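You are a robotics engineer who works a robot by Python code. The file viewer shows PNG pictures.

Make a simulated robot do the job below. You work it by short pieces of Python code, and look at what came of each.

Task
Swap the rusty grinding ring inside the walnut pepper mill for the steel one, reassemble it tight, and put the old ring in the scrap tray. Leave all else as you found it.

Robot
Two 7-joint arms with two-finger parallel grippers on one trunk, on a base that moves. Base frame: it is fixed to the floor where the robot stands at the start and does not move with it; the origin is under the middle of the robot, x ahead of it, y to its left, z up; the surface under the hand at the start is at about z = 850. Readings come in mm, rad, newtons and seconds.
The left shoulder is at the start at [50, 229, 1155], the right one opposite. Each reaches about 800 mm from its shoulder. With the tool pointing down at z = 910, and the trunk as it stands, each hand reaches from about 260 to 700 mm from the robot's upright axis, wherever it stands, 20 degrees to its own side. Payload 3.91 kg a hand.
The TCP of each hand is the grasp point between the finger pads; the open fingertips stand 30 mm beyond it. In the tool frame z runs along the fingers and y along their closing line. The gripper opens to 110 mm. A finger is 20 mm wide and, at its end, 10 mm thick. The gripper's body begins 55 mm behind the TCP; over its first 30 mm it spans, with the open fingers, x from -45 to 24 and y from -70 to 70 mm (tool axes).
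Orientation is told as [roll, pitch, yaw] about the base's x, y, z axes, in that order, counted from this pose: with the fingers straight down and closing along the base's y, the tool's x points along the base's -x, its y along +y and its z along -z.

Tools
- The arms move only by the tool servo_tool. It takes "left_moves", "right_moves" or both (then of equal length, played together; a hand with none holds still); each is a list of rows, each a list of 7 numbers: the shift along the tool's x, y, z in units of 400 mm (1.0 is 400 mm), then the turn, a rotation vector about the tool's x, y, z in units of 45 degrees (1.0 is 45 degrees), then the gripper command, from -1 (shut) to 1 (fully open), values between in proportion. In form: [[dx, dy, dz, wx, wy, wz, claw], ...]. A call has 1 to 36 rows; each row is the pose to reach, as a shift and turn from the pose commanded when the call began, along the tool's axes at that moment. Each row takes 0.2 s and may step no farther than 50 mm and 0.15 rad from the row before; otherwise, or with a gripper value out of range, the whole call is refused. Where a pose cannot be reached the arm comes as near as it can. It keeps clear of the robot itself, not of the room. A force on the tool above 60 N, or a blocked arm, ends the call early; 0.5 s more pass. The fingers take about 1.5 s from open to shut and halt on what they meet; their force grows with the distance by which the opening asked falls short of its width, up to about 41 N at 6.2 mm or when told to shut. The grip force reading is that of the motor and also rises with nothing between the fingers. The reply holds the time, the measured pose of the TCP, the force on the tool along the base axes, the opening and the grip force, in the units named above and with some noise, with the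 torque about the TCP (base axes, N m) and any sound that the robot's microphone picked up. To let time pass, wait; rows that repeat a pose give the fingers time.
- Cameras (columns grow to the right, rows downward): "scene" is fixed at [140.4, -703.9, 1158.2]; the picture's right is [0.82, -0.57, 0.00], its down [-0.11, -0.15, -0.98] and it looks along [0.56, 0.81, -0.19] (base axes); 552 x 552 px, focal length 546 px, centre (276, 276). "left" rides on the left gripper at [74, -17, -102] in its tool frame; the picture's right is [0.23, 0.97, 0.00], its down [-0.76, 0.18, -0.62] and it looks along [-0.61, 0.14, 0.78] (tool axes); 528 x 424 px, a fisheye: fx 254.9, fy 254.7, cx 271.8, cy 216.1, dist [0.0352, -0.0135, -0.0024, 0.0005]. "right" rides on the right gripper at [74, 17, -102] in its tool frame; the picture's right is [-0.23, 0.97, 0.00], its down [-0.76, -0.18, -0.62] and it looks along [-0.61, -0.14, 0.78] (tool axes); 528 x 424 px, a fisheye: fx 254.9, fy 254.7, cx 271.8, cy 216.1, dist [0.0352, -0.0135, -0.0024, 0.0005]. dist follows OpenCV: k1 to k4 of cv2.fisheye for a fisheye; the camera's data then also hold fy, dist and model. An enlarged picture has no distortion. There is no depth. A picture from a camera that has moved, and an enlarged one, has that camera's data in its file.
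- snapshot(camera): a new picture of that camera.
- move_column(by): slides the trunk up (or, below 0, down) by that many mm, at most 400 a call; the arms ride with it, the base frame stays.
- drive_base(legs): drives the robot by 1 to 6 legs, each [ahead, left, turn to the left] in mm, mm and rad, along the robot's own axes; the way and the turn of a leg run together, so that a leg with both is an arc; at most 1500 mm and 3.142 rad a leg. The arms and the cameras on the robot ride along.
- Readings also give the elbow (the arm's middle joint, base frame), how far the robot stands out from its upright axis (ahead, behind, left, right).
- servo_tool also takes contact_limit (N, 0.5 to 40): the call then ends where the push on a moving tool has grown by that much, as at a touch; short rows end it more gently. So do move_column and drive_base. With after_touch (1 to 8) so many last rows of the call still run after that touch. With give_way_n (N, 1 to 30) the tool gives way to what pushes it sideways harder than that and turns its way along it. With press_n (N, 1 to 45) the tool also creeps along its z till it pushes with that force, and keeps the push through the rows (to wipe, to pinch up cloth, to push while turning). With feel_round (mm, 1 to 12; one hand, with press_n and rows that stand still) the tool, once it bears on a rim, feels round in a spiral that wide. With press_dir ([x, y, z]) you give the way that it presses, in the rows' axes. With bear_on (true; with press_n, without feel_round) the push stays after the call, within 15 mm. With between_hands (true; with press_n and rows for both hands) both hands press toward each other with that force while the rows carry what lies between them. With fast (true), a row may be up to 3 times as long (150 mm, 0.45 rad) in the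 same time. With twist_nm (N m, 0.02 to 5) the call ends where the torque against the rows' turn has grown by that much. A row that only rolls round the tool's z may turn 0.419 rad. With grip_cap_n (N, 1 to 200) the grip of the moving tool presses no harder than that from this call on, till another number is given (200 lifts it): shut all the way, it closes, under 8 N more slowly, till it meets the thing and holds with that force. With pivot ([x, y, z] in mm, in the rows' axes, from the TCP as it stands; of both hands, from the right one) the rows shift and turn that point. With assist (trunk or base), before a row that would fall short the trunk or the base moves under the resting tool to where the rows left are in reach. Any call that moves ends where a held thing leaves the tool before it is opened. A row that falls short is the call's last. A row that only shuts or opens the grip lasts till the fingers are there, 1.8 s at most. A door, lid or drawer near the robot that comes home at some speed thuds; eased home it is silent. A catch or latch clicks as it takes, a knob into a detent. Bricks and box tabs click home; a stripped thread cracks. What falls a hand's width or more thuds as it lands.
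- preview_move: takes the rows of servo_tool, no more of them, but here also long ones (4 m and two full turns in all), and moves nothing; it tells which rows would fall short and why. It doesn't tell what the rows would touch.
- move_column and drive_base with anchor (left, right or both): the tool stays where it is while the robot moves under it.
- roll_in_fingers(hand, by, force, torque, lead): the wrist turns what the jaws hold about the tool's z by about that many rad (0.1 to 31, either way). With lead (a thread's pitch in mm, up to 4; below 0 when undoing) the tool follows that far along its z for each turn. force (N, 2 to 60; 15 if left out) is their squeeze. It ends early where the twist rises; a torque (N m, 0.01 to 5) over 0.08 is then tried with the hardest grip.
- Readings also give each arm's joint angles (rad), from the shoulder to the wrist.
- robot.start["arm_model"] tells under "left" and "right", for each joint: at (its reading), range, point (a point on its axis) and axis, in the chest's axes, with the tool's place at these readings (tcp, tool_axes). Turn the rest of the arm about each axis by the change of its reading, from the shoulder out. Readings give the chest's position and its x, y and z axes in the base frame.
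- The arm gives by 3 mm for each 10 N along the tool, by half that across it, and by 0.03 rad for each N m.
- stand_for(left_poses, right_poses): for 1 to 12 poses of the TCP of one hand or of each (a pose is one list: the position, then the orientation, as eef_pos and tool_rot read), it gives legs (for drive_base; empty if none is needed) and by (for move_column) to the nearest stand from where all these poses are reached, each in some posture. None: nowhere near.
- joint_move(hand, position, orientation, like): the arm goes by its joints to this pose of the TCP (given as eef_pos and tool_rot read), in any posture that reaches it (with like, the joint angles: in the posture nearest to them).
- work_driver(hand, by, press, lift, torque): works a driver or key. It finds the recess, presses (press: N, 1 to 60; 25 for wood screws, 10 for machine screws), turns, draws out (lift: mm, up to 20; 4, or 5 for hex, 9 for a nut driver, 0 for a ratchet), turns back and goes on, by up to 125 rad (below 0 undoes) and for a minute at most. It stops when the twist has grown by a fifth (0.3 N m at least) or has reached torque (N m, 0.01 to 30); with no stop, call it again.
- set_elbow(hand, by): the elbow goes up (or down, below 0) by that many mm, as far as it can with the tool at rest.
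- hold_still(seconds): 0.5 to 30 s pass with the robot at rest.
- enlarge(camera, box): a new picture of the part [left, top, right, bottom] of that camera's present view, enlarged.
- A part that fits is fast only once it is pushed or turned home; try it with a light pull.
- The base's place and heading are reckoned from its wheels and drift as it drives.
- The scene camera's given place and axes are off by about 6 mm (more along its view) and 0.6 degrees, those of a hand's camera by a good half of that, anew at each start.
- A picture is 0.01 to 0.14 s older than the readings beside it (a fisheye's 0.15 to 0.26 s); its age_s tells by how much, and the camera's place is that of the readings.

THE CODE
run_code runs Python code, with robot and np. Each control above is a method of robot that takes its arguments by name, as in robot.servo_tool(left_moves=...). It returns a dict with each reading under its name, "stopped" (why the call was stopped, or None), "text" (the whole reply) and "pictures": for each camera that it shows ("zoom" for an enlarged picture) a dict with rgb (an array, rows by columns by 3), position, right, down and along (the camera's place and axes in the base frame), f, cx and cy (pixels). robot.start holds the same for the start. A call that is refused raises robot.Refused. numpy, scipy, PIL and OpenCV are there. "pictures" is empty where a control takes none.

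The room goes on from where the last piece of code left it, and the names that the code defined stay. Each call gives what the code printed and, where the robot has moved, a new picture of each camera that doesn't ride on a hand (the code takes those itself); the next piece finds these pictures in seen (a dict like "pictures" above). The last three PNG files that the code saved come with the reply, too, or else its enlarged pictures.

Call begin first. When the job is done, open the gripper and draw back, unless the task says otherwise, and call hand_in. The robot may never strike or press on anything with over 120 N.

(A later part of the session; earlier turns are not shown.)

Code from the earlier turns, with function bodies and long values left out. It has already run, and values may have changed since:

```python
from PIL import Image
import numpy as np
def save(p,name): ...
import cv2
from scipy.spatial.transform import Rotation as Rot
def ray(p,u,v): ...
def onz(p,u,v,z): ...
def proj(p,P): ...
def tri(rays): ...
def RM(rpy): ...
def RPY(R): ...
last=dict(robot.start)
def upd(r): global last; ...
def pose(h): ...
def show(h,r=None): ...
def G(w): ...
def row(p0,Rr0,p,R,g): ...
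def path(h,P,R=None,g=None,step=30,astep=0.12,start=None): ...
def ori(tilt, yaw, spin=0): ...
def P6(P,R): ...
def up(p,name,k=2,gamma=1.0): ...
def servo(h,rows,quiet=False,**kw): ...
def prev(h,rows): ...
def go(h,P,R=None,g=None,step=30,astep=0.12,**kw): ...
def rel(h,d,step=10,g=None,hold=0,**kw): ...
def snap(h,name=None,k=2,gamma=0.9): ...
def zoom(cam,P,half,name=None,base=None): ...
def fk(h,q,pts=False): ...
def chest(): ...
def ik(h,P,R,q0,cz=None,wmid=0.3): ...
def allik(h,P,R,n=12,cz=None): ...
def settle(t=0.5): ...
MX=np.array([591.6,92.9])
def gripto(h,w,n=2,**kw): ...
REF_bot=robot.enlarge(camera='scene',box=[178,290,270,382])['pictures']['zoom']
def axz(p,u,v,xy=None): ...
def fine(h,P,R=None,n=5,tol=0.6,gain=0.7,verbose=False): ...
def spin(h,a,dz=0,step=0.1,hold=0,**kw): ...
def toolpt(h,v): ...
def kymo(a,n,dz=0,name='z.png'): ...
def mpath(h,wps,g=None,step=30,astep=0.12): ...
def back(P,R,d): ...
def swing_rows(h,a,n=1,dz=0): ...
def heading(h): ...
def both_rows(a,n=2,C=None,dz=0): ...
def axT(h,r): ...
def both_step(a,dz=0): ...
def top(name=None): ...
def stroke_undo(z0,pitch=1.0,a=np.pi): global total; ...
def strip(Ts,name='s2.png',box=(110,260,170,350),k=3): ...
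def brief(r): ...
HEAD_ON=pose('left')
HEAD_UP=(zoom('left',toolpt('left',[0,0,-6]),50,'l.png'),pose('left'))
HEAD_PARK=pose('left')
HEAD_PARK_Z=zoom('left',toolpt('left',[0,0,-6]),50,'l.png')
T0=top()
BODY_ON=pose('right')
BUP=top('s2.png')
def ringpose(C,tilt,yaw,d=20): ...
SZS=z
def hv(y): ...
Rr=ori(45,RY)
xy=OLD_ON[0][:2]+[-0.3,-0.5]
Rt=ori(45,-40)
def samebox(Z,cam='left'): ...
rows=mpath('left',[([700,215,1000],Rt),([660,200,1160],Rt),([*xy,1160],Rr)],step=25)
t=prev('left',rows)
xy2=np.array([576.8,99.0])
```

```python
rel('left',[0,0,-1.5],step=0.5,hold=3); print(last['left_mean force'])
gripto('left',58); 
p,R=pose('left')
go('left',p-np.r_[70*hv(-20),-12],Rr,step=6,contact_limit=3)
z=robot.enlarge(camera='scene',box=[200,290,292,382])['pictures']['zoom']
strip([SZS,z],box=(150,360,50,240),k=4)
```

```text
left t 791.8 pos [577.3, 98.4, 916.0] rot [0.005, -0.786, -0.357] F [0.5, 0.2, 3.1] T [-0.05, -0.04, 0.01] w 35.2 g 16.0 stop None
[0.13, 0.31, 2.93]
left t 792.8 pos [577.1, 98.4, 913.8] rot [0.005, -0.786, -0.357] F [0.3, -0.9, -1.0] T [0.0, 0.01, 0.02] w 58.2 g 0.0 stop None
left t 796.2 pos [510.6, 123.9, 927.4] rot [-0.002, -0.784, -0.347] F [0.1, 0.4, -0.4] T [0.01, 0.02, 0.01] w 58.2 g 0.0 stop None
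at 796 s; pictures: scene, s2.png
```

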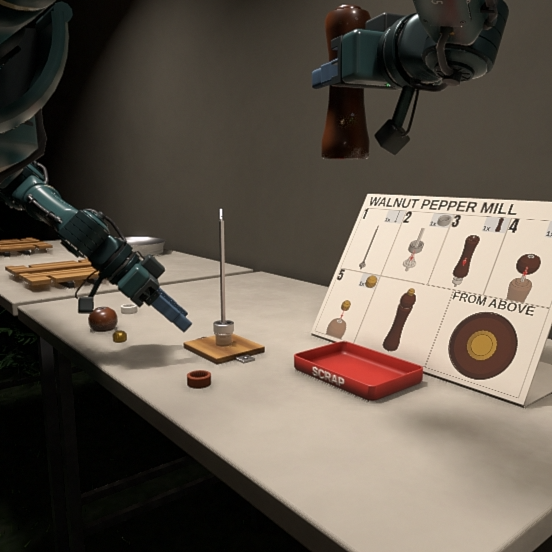

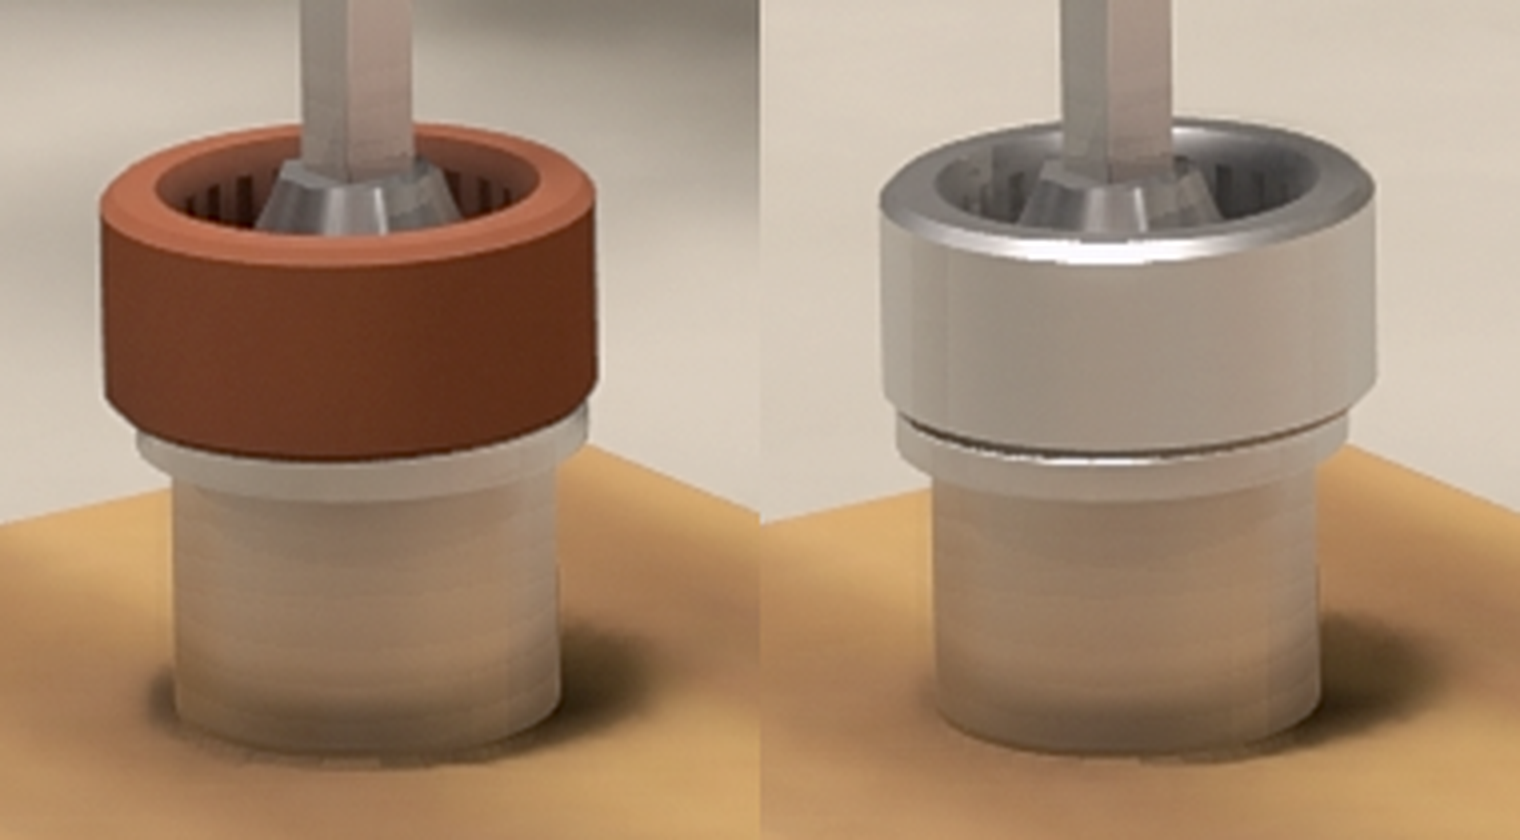

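```python
Rv=ori(45,-30)
rows=mpath('left',[([500,150,1000],Rv),([495,152,1100],Rv)],step=25,g=1.0); t=prev('left',rows); print(len(rows),t)
if 'every row' in t: servo('left',rows)
Bxy=np.array([590.4,92.9]); Rb=BODY_ON[1]
rows=mpath('right',[([595,-20,1250],Rb),([*Bxy,1240],Rb),([*Bxy,1215],Rb)],step=20); t=prev('right',rows); print(len(rows),t)
if 'every row' in t:
    servo('right',rows)
    fine('right',[*Bxy,1200],Rb,n=4); print(last['right_joint angles'])
    a=top(); strip([BUP,a],box=(0,330,120,480),k=2); zoom('left',[*MX,1110],50,'l.png'); snap('right','r.png')
```

```text
9 left hand would fall short: row 6, 7, 8, 9 (row 6: joint 4 at its end (1 is at the shoulder); short by 4.0 mm and 0.0 rad; the last pose is in reach with the trunk moved by -150.0 mm; with assist the robot looks for a place from which the rows are in reach)
18 every row is in reach
right t 800.1 pos [590.3, 94.2, 1212.8] rot [0.035, -1.532, 1.441] F [0.0, -0.3, -2.1] T [0.02, -0.03, -0.03] w 42.7 g 39.1 stop None
right t 804.9 pos [589.4, 93.7, 1201.6] rot [0.268, -1.536, 1.209] F [0.4, 0.1, -1.1] T [0.0, -0.04, -0.01] w 42.7 g 38.8 stop None
[1.688, 0.504, -1.915, 1.777, -2.248, -0.347, -2.45]
at 805 s; pictures: scene, s2.png, l.png, r.png
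```

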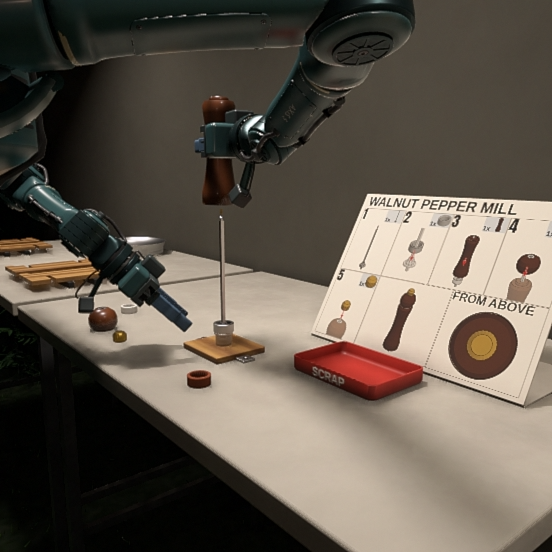

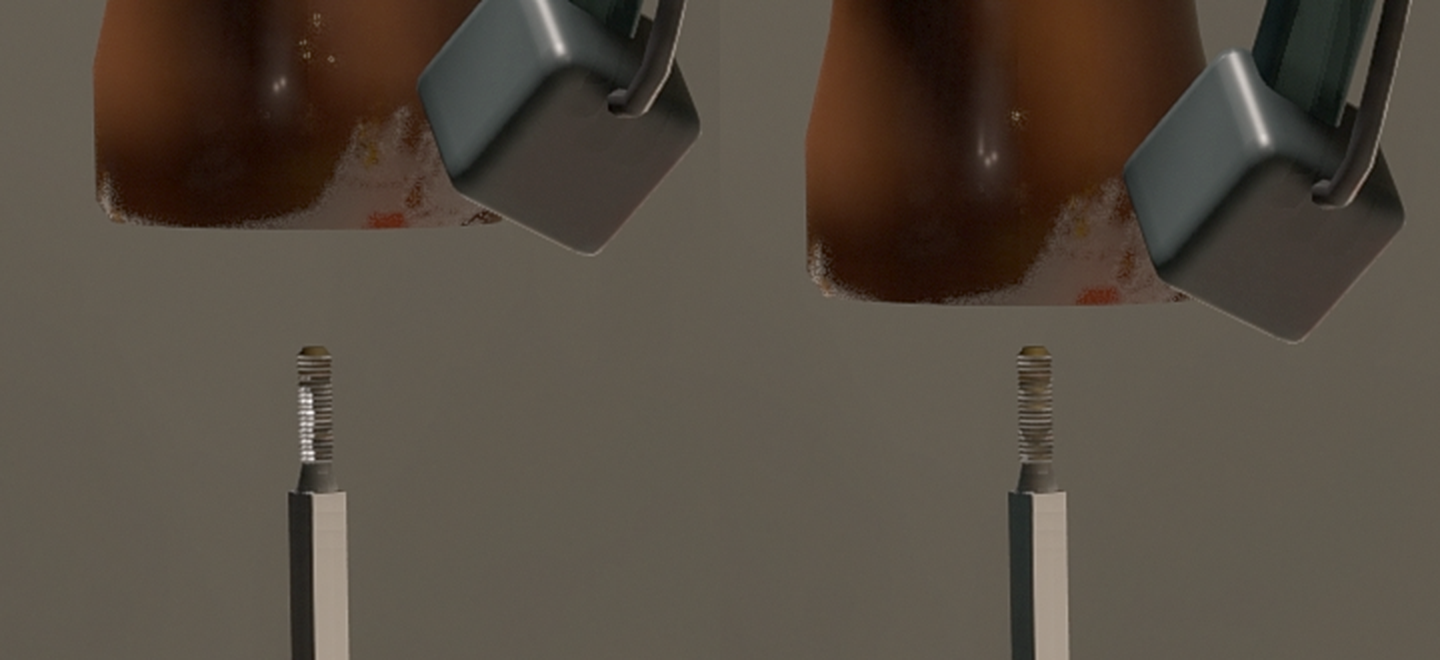

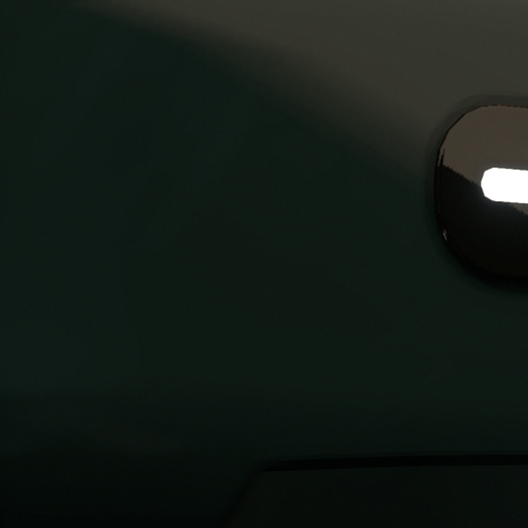

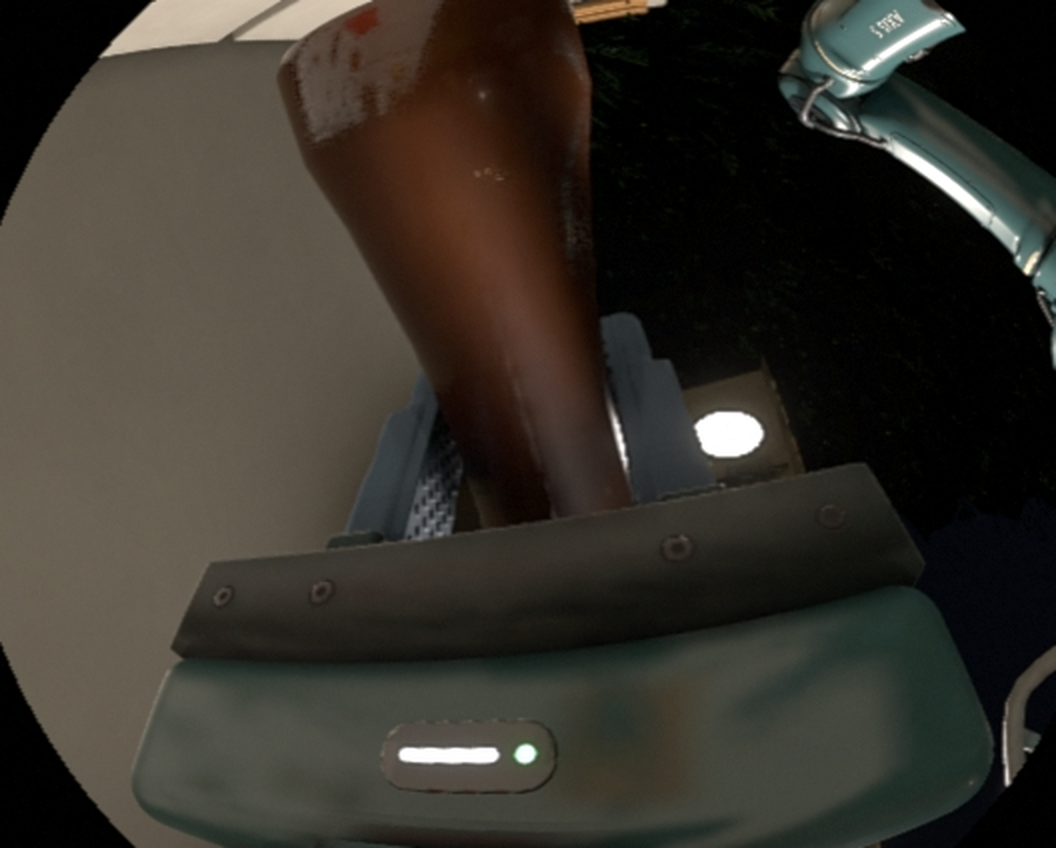

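```python
for z in (1150,1100,1060):
    r=go('right',[*Bxy,z],Rb,step=3,contact_limit=3); settle(); print(last['right_eef_pos'],last['right_mean force'])
    if r.get('stopped'): break
if not r.get('stopped'): fine('right',[*Bxy,1050],Rb,n=4)
zoom('scene',[*MX,1040],90,'s2.png');
```

```text
right t 808.9 pos [590.6, 93.2, 1148.4] rot [0.047, -1.531, 1.427] F [1.1, 0.2, -1.9] T [-0.01, 0.01, -0.03] w 42.7 g 39.1 stop None
[590.7, 93.2, 1148.5] [-0.2, 0.25, -1.49]
right t 813.2 pos [589.3, 92.9, 1100.4] rot [0.042, -1.53, 1.436] F [-0.2, -0.4, -1.3] T [-0.02, -0.01, 0.0] w 42.7 g 38.5 stop None
[589.3, 92.7, 1100.7] [0.39, -0.28, -1.87]
right t 817.0 pos [591.2, 91.6, 1059.0] rot [0.144, -1.533, 1.333] F [-0.2, -0.4, -2.4] T [0.01, 0.01, -0.02] w 42.7 g 39.3 stop None
[591.4, 91.5, 1058.6] [-0.01, 0.24, -1.8]
right t 819.1 pos [590.3, 92.9, 1050.5] rot [0.152, -1.532, 1.327] F [-0.7, -0.3, -1.8] T [-0.03, 0.01, 0.0] w 42.7 g 38.9 stop None
at 819 s; pictures: scene, s2.png
```

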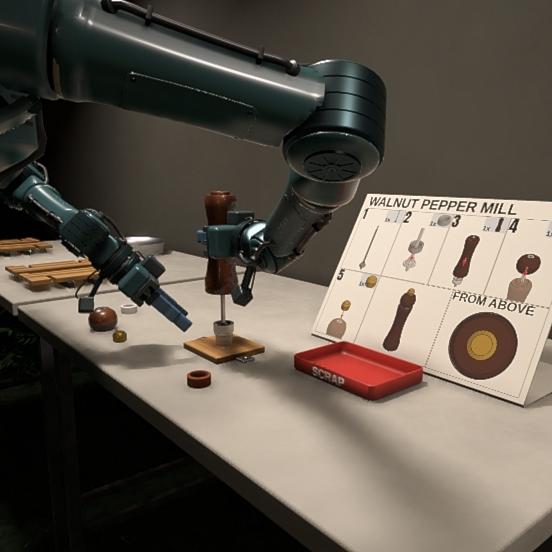

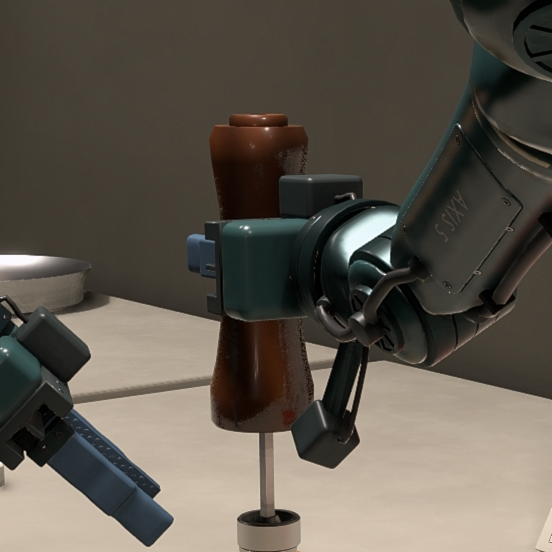

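```python
for z in (1030,1008):
    r=go('right',[*Bxy,z],Rb,step=1.2,contact_limit=3); settle(); print(last['right_eef_pos'],last['right_mean force'])
    if r.get('stopped'): break
top('s2.png'); zoom('left',[*MX,905],60,'l.png'); zoom('scene',[*MX,900],46,'s3.png');
```

```text
right t 823.1 pos [590.3, 94.6, 1030.9] rot [0.148, -1.533, 1.331] F [-1.1, 0.2, -1.2] T [-0.01, -0.03, -0.06] w 42.7 g 39.2 stop None
[590.2, 94.7, 1030.8] [0.28, -0.04, -1.11]
right t 828.0 pos [589.8, 92.9, 1006.9] rot [0.163, -1.531, 1.32] F [-0.7, 0.0, -2.6] T [-0.01, 0.01, -0.02] w 42.7 g 38.8 stop None
[589.9, 92.8, 1007.3] [0.25, 0.04, -1.72]
at 829 s; pictures: scene, s2.png, l.png, s3.png
```

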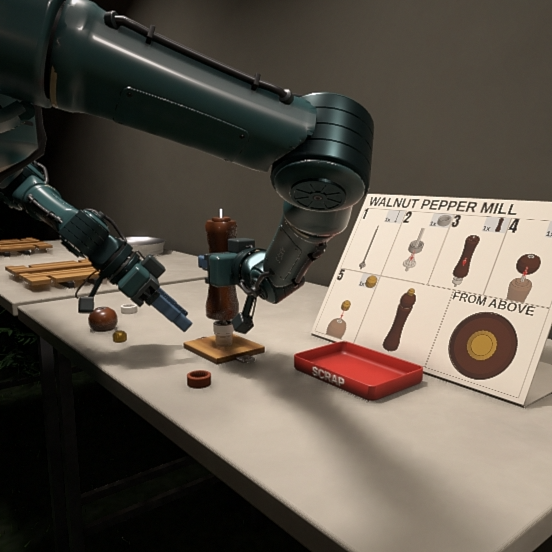

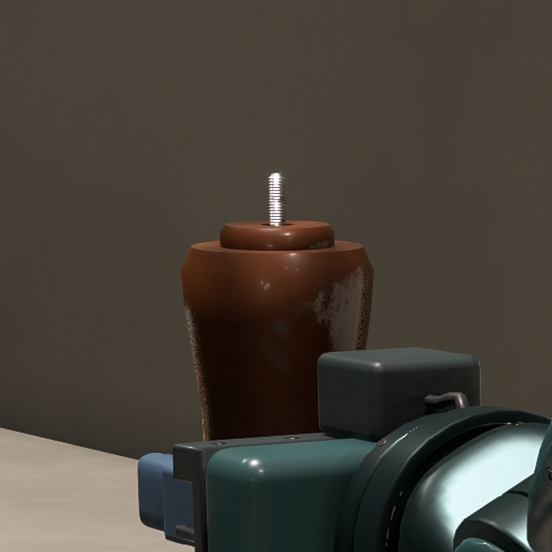

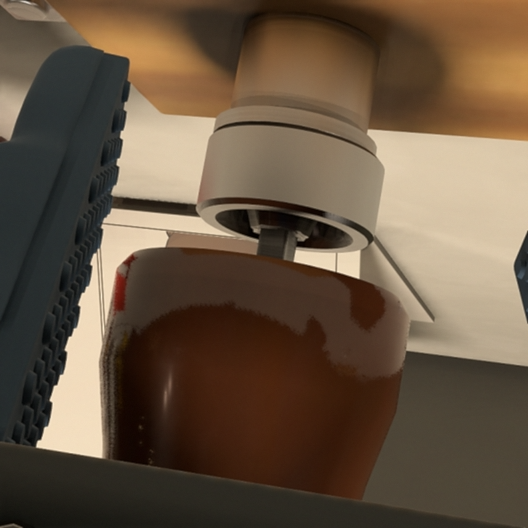

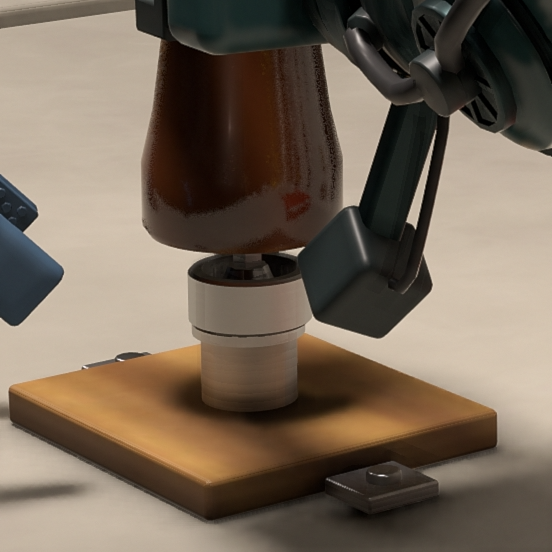

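```python
p,R=pose('right')
w=np.array([0.007,-0.0145,0]); Rb2=Rot.from_rotvec(w).as_matrix()@R
P2=p+np.cross(w,[0,0,-77])+[0,0,-6]
go('right',P2,Rb2,step=1.5); fine('right',P2,Rb2,n=2)
top('s2.png'); zoom('left',[*MX,905],60,'l.png'); zoom('scene',[*MX,900],46,'s3.png');
```

```text
right t 829.7 pos [590.7, 92.7, 1001.8] rot [-0.311, -1.541, 1.781] F [0.0, 0.0, -1.0] T [-0.02, 0.0, -0.02] w 42.7 g 38.9 stop None
right t 832.3 pos [591.0, 93.4, 1000.5] rot [-0.282, -1.539, 1.761] F [-0.1, -0.3, -2.4] T [0.04, 0.0, 0.01] w 42.7 g 39.2 stop None
at 832 s; pictures: scene, s2.png, l.png, s3.png
```

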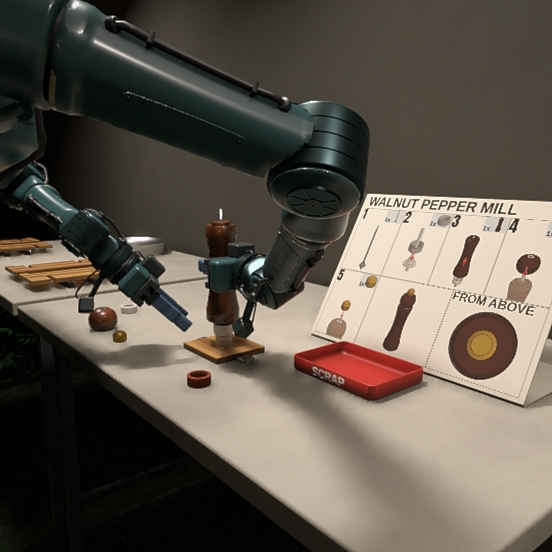

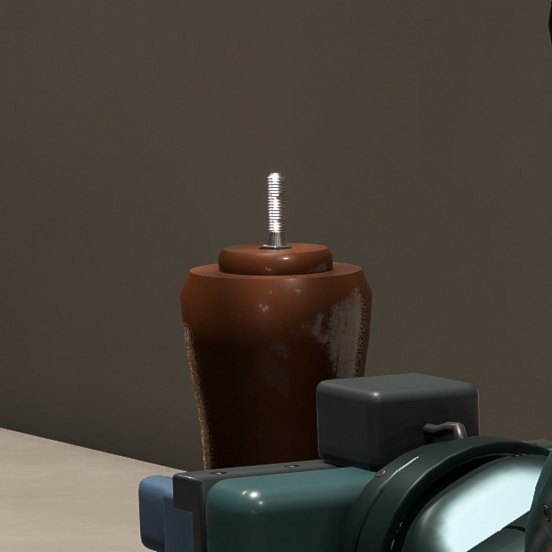

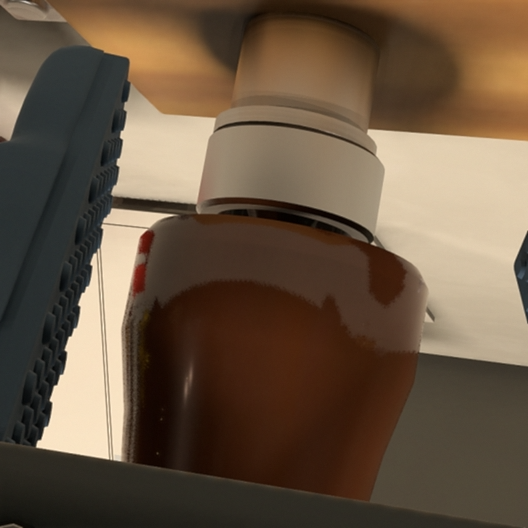

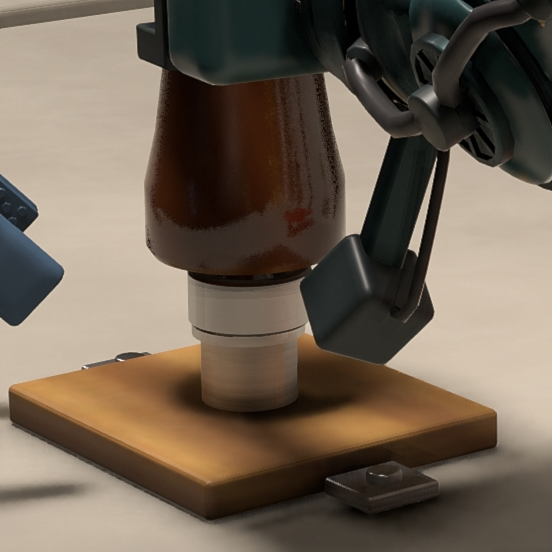

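```python
rel('right',[0.6,-0.2,-1],step=1,hold=1)
r=rel('right',[0,0,-27],step=0.8,contact_limit=4); settle(); show('right'); print(last['right_mean force'])
top('s2.png'); zoom('left',[*MX,905],60,'l.png'); zoom('scene',[*MX,900],46,'s3.png');
```

```text
right t 833.0 pos [591.7, 92.9, 1000.2] rot [-0.296, -1.542, 1.774] F [-0.8, 1.0, -1.2] T [-0.01, 0.01, 0.01] w 42.7 g 38.7 stop None
right t 840.5 pos [592.2, 92.8, 975.0] rot [-0.253, -1.541, 1.732] F [-0.9, -0.5, 0.1] T [-0.04, 0.04, -0.02] w 42.7 g 39.0 stop stopped in row 34 (right hand): the force on the tool changed by as much as was asked; the commanded pose now lies on the row's line, as far along as the tool got
  >> ["right joints allow a turn about the tool's z of: [5.934, -0.524]", "stopped in row 34 (right hand): the force on the tool changed by as much as was asked; the commanded pose now lies on the row's line, as far along as the tool got"]
right t 841.0 pos [592.2, 92.9, 975.0] rot [-0.25, -1.542, 1.728] F [0.2, 0.8, -0.4] T [0.01, 0.07, -0.01] w 42.7 g 38.9 stop None
[-0.49, 0.1, 0.3]
at 841 s; pictures: scene, s2.png, l.png, s3.png
```

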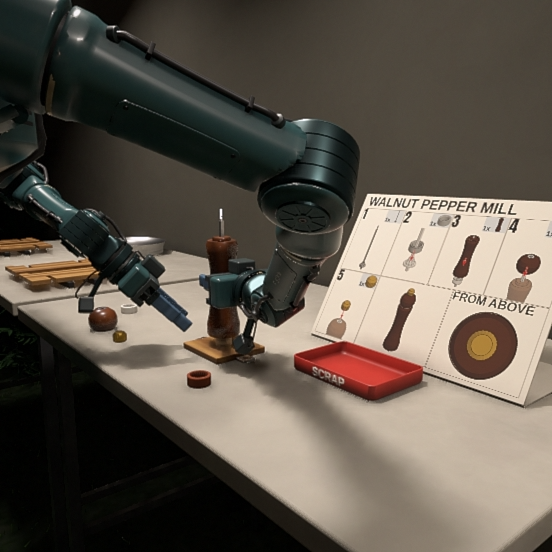

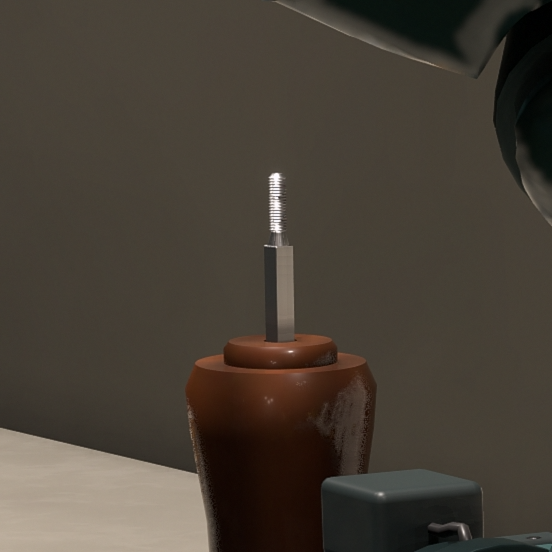

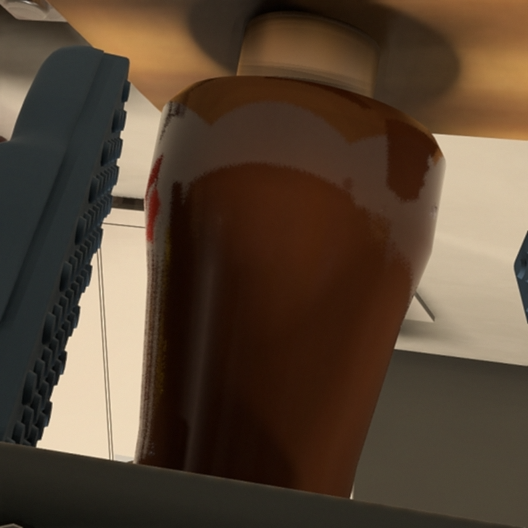

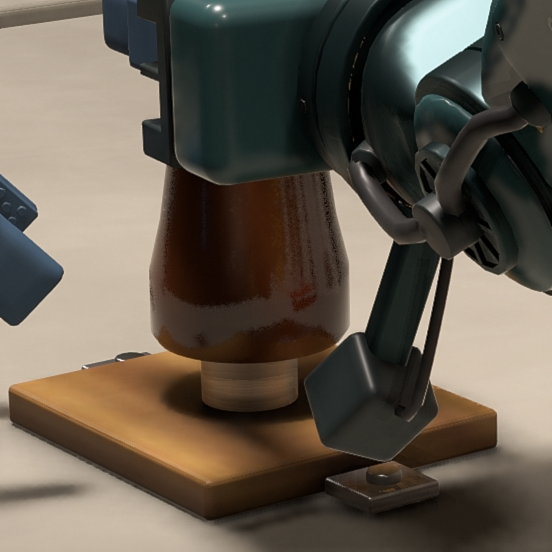

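```python
rel('right',[0,0,-0.8],step=0.4,hold=3); print(last['right_mean force'])
gripto('right',80)
p,R=pose('right')
go('right',back(p,R,100)+[0,0,8],R,step=8,contact_limit=4)
rows=mpath('right',[([590,-30,1080],ori(88,85)),([650,-70,1110],ori(88,85))],step=20); print(prev('right',rows)); servo('right',rows)
a=top(); strip([T0,a],box=(150,420,160,390),k=3)
b=robot.enlarge(camera='scene',box=[178,290,270,382])['pictures']['zoom']; strip([REF_bot,b],name='s3.png',box=(150,380,150,400),k=3)
```

```text
right t 842.1 pos [592.2, 92.9, 975.0] rot [-0.252, -1.542, 1.729] F [0.1, -1.5, 2.3] T [-0.07, 0.08, 0.01] w 42.7 g 38.5 stop None
[0.06, -0.37, 2.41]
right t 844.0 pos [592.2, 92.8, 975.0] rot [-0.26, -1.542, 1.738] F [0.7, -0.2, 0.5] T [0.0, 0.0, 0.02] w 80.4 g 0.1 stop None
right t 848.4 pos [584.5, -6.0, 985.4] rot [-0.267, -1.542, 1.745] F [0.4, -0.1, -0.3] T [0.04, 0.01, -0.02] w 80.4 g 0.0 stop None
every row is in reach
right t 850.8 pos [650.0, -70.8, 1110.3] rot [-0.068, -1.532, 1.554] F [0.3, 0.1, 0.6] T [0.02, 0.01, -0.02] w 80.4 g 0.1 stop None
at 851 s; pictures: scene, s2.png, s3.png
```

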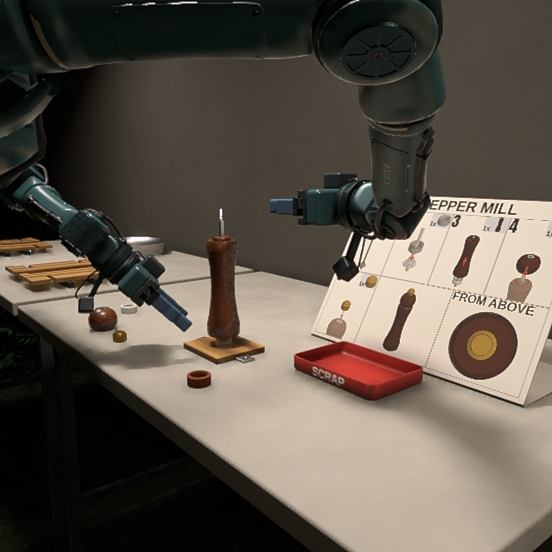

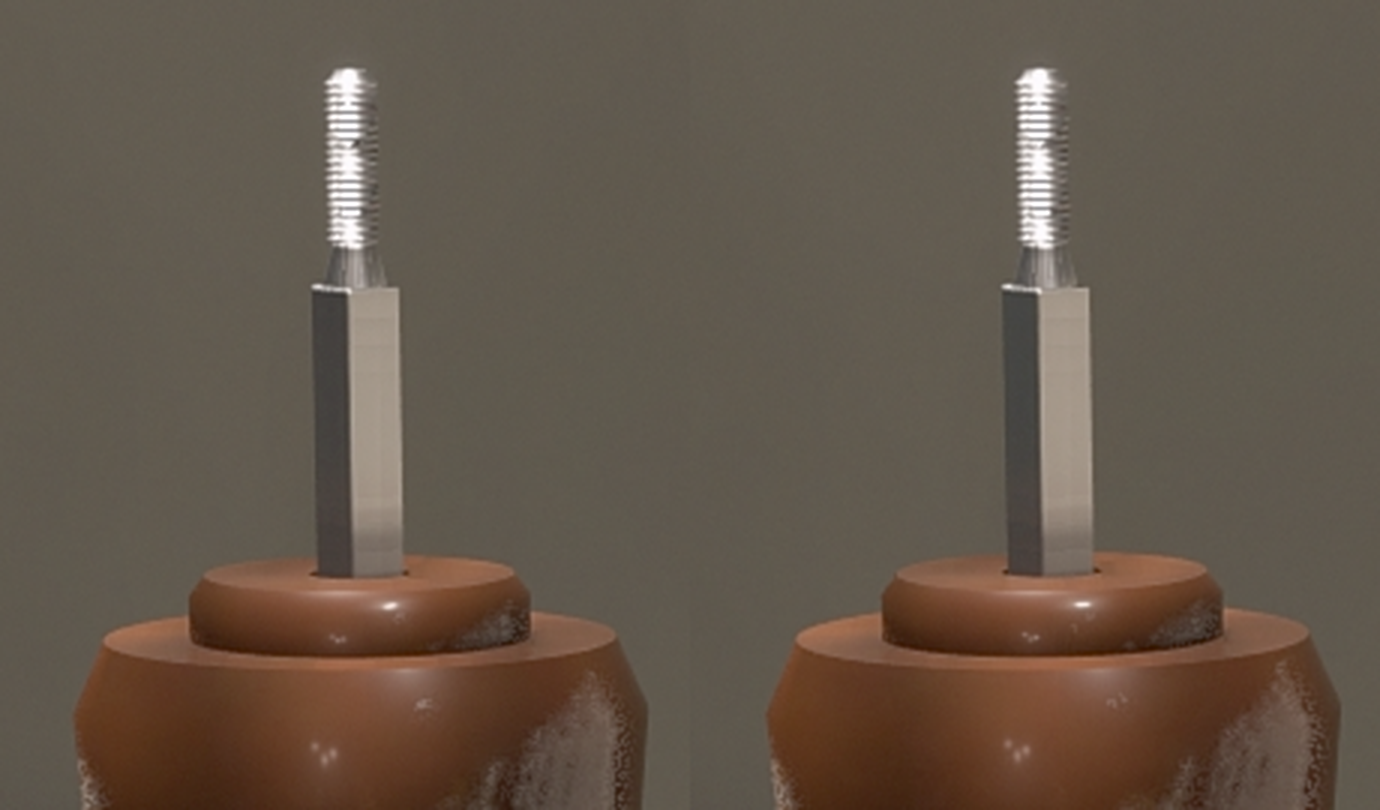

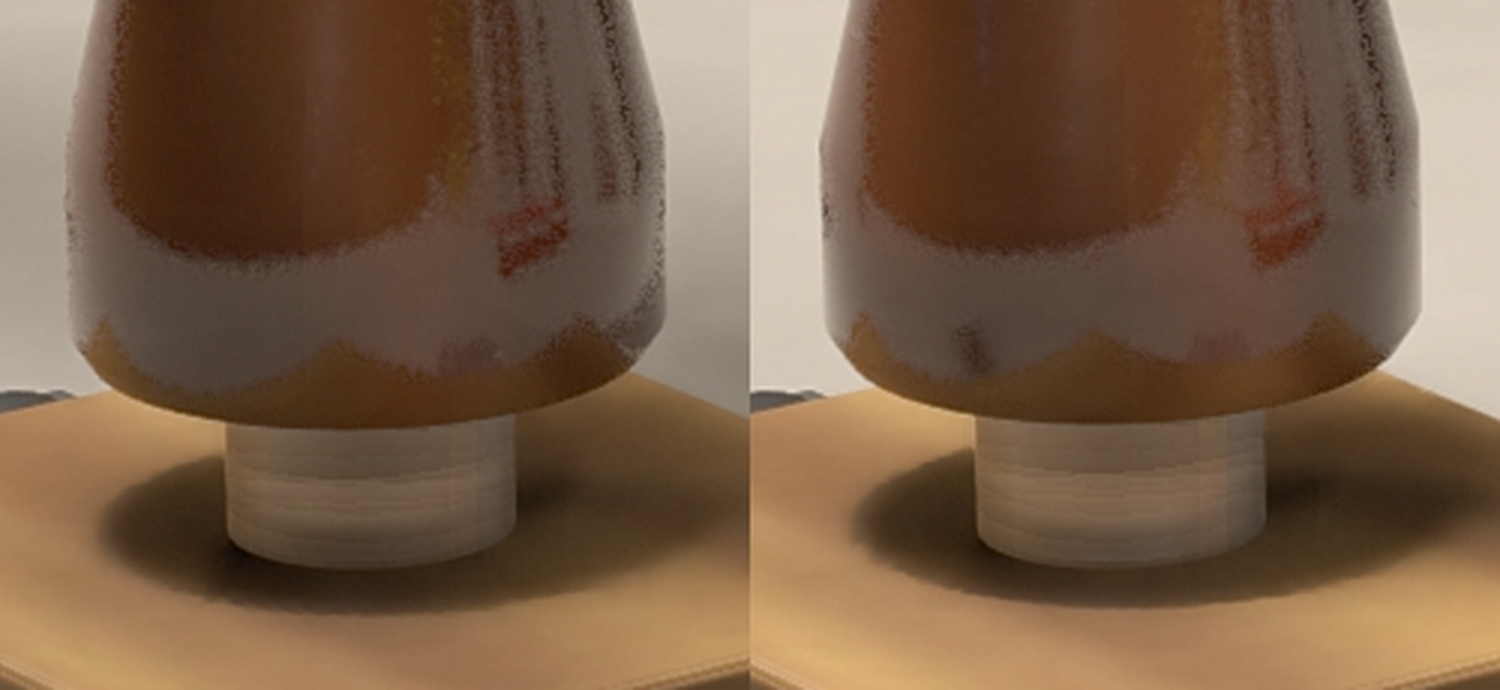

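```python
HP=HEAD_PARK[0].copy(); R00=ori(0,0)
rows=mpath('left',[([505,150,980],ori(40,-20)),([480,270,1000],ori(15,-5)),([HP[0],HP[1],970],R00)],step=25,g=G(78)); t=prev('left',rows); print(len(rows),t)
if 'every row' in t:
    servo('left',rows,contact_limit=6)
    fine('left',HP+[0,0,60],R00,n=2)
    go('left',HP+[0,0,1],R00,step=4,contact_limit=3)
    fine('left',HP,HEAD_PARK[1],n=5); print(last['left_joint angles'])
    HB=[222,165,322,265]
    HZ2=robot.enlarge(camera='left',box=HB)['pictures']['zoom']; save(HZ2,'l.png'); print(HZ2['f'],HZ2['cx'],HZ2['cy'],HEAD_PARK_Z['f'],HEAD_PARK_Z['cx'],HEAD_PARK_Z['cy'])
```

```text
12 every row is in reach
left t 861.7 pos [463.2, 343.8, 969.2] rot [0.002, -0.002, -0.006] F [0.2, -0.2, -0.7] T [0.01, 0.02, 0.02] w 78.2 g 0.1 stop None
left t 864.7 pos [461.5, 344.3, 946.6] rot [0.001, -0.003, 0.004] F [0.1, -0.1, 0.2] T [0.02, -0.01, 0.0] w 78.2 g 0.2 stop None
left t 868.2 pos [460.4, 342.8, 886.7] rot [0.003, 0.003, -0.004] F [-0.6, -0.5, -0.1] T [-0.01, -0.03, -0.01] w 78.2 g 0.1 stop None
left t 873.5 pos [460.2, 344.7, 887.6] rot [0.004, 0.002, -0.002] F [0.5, -0.1, -0.3] T [0.02, -0.01, -0.02] w 78.2 g 0.2 stop None
[1.051, 1.3, -1.677, 2.007, 1.154, -1.094, 0.813]
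1314.0 262.5 269.7 1310.7 278.9 269.7
at 874 s; pictures: scene, l.png
```

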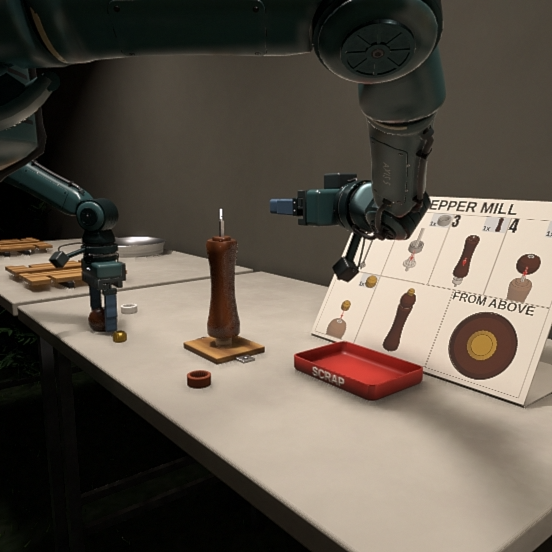

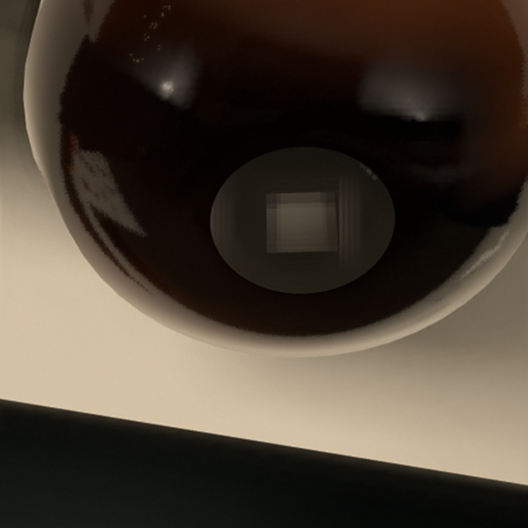

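```python
rel('left',[0.7,0.9,-1.0],step=2,hold=2)
gripto('left',60); gripto('left',0,grip_cap_n=25); settle(); show('left'); HEAD_G2=pose('left')
rel('left',[0,0,40],step=5,hold=2)
HZ3=robot.enlarge(camera='left',box=HB)['pictures']['zoom']
def warp_to(Z,Zr):
    k=Zr['f']/Z['f']; M=np.array([[k,0,Zr['cx']-k*Z['cx']],[0,k,Zr['cy']-k*Z['cy']]])
    return dict(rgb=cv2.warpAffine(np.asarray(Z['rgb']).astype(np.uint8),M,Zr['rgb'].shape[1::-1]))
def strip2(Ts,name,box,k=3,g=0.5):
    a=np.hstack([T['rgb'][box[0]:box[1],box[2]:box[3]] for T in Ts]).astype(float); a=(255*(a/255)**g).astype(np.uint8)
    Image.fromarray(a).resize((a.shape[1]*k,a.shape[0]*k),Image.LANCZOS).save(name)
strip2([warp_to(HEAD_UP[0],HZ3),HZ3],'l.png',(120,380,160,420))
```

```text
left t 874.2 pos [461.6, 344.0, 884.9] rot [0.004, 0.002, -0.002] F [-0.3, 0.9, 0.0] T [-0.01, -0.02, 0.0] w 78.2 g 0.1 stop None
left t 876.2 pos [461.5, 344.0, 884.9] rot [0.004, 0.002, -0.002] F [0.6, -0.5, -0.9] T [0.01, -0.02, 0.01] w 59.5 g 0.0 stop None
left t 877.2 pos [461.5, 344.1, 884.9] rot [0.004, 0.002, -0.002] F [-0.7, -0.6, -0.9] T [0.03, 0.02, -0.02] w 54.8 g 23.8 stop None
left t 877.7 pos [461.5, 344.1, 884.9] rot [0.004, 0.002, -0.002] F [-0.3, 1.0, -1.1] T [-0.03, 0.03, -0.01] w 54.8 g 24.0 stop None
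left t 879.8 pos [462.9, 344.8, 925.6] rot [0.004, 0.002, 0.0] F [-0.1, 0.6, 0.2] T [-0.01, 0.0, 0.0] w 54.8 g 24.0 stop None
at 880 s; pictures: scene, l.png
```

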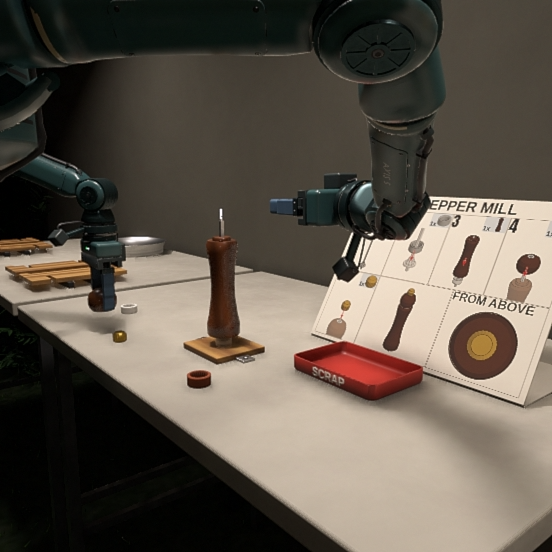

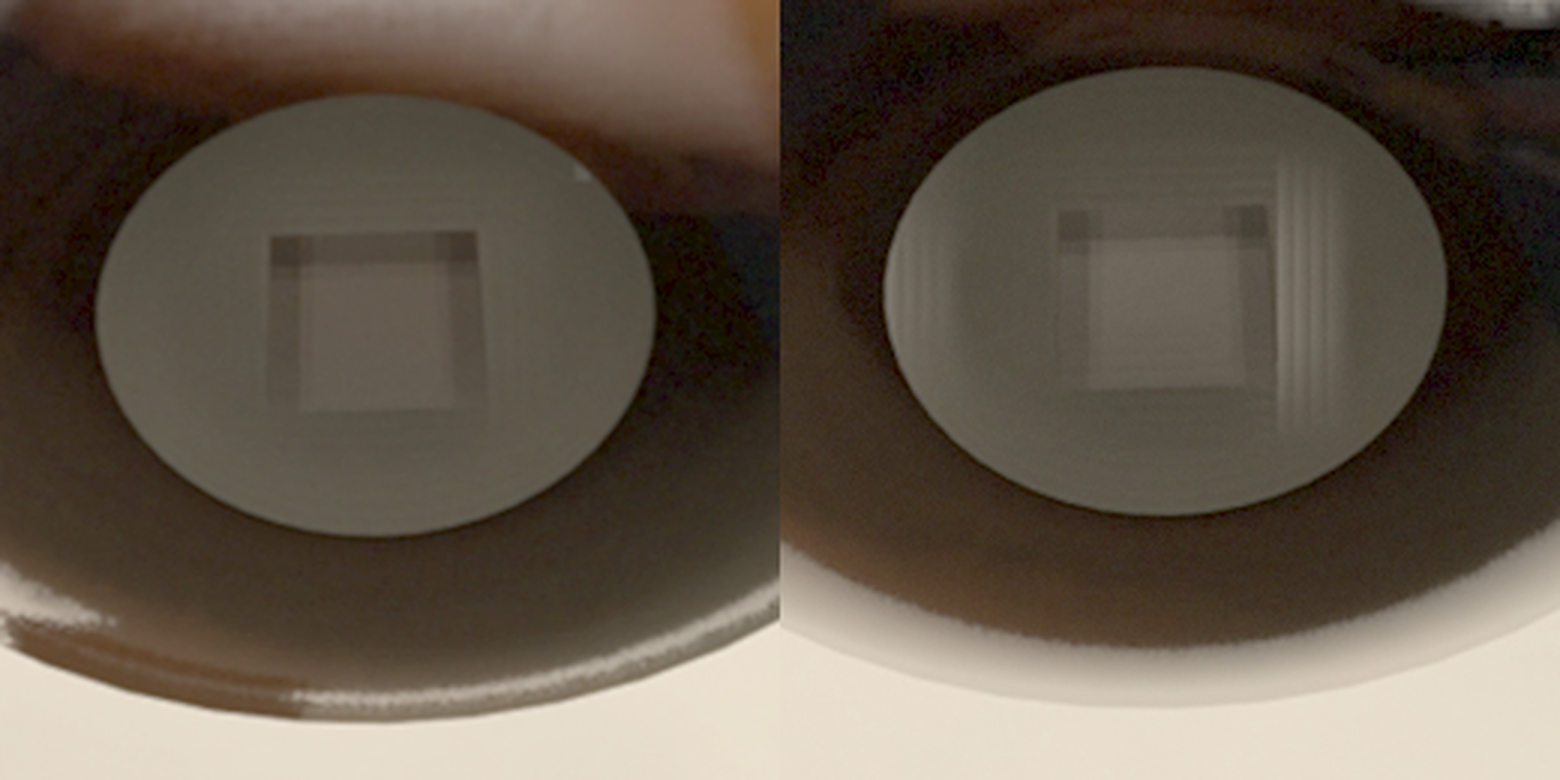

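```python
Hxy=np.array([592.6,93.1]); RH=HEAD_ON[1]
rows=mpath('left',[([480,335,1120],RH),([560,200,1170],RH),([*Hxy,1165],RH)],step=25); t=prev('left',rows); print(len(rows),t)
if 'every row' in t:
    servo('left',rows)
    fine('left',[*Hxy,1138],RH,n=5)
    top('s2.png'); zoom('right',[*MX,1100],36,'r.png')
```

```text
20 every row is in reach
left t 884.4 pos [590.2, 94.2, 1165.6] rot [-0.004, -0.007, 0.0] F [-0.3, 1.2, -0.5] T [-0.03, 0.0, -0.03] w 54.8 g 23.7 stop None
left t 890.7 pos [593.7, 94.1, 1136.7] rot [-0.001, -0.003, 0.002] F [-0.6, -0.9, -0.5] T [0.02, -0.01, -0.01] w 54.8 g 24.1 stop None
at 891 s; pictures: scene, s2.png, r.png
```

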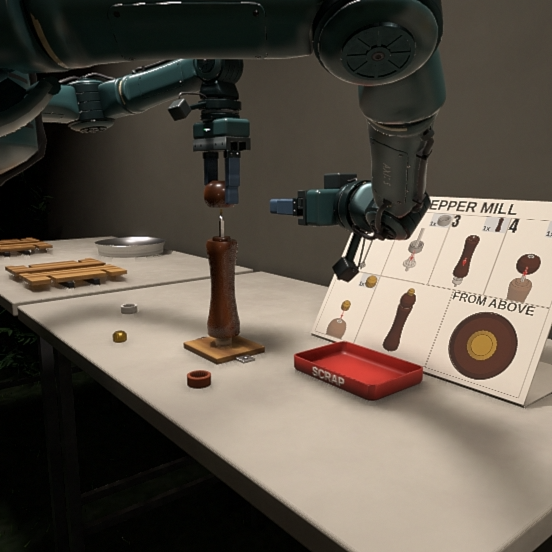

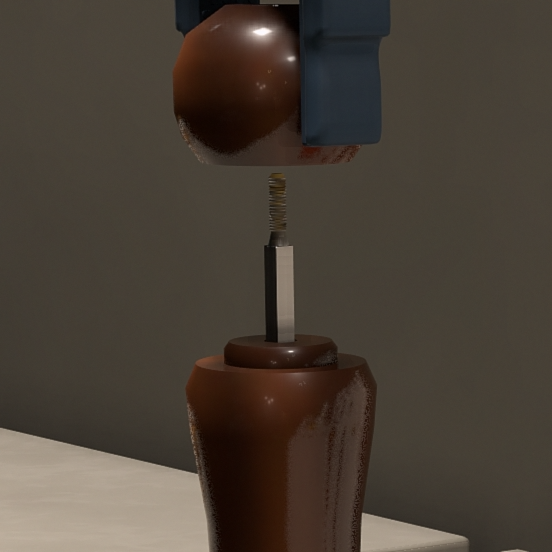

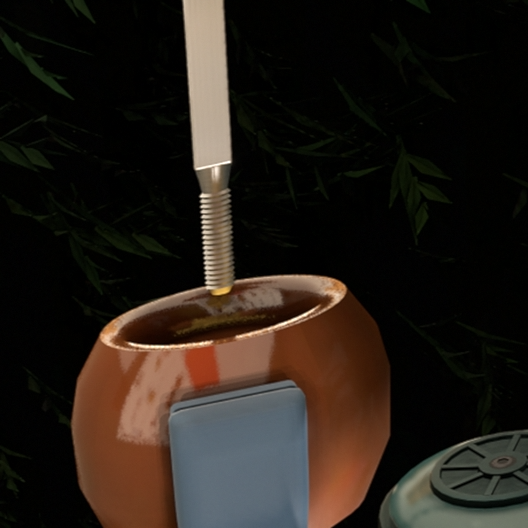

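```python
p,_=pose('left'); Hxy=np.array([593.3,93.6])
for z in (1120,1100,1078):
    r=go('left',[*Hxy,z],RH,step=0.8,contact_limit=2.5); settle(); print(last['left_eef_pos'],last['left_mean force'])
    if r.get('stopped'): break
top('s2.png'); zoom('right',[*MX,1070],40,'r.png'); save(robot.enlarge(camera='left',box=HB)['pictures']['zoom'],'l.png')
```

```text
left t 895.3 pos [592.3, 92.4, 1119.8] rot [-0.001, -0.003, 0.002] F [0.4, 0.2, -1.1] T [0.01, 0.02, 0.01] w 54.8 g 24.1 stop None
[592.3, 92.5, 1119.9] [0.04, 0.3, -1.04]
left t 901.1 pos [594.6, 94.9, 1101.5] rot [-0.001, -0.002, -0.005] F [-0.6, 0.7, 0.3] T [0.01, 0.0, 0.01] w 54.8 g 24.1 stop None
[594.6, 94.9, 1101.5] [-0.06, 0.22, -0.74]
left t 903.8 pos [594.1, 95.9, 1097.0] rot [-0.001, -0.002, -0.005] F [-1.2, 0.1, -2.2] T [0.01, 0.01, -0.03] w 54.8 g 23.9 stop stopped in row 8 (left hand): the force on the tool changed by as much as was asked; the commanded pose now lies on the row's line, as far along as the tool got
  >> ["left joints allow a turn about the tool's z of: [4.189, -1.745]", "stopped in row 8 (left hand): the force on the tool changed by as much as was asked; the commanded pose now lies on the row's line, as far along as the tool got"]
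[594.2, 95.8, 1097.5] [0.12, -0.27, -1.97]
at 904 s; pictures: scene, s2.png, r.png, l.png
```

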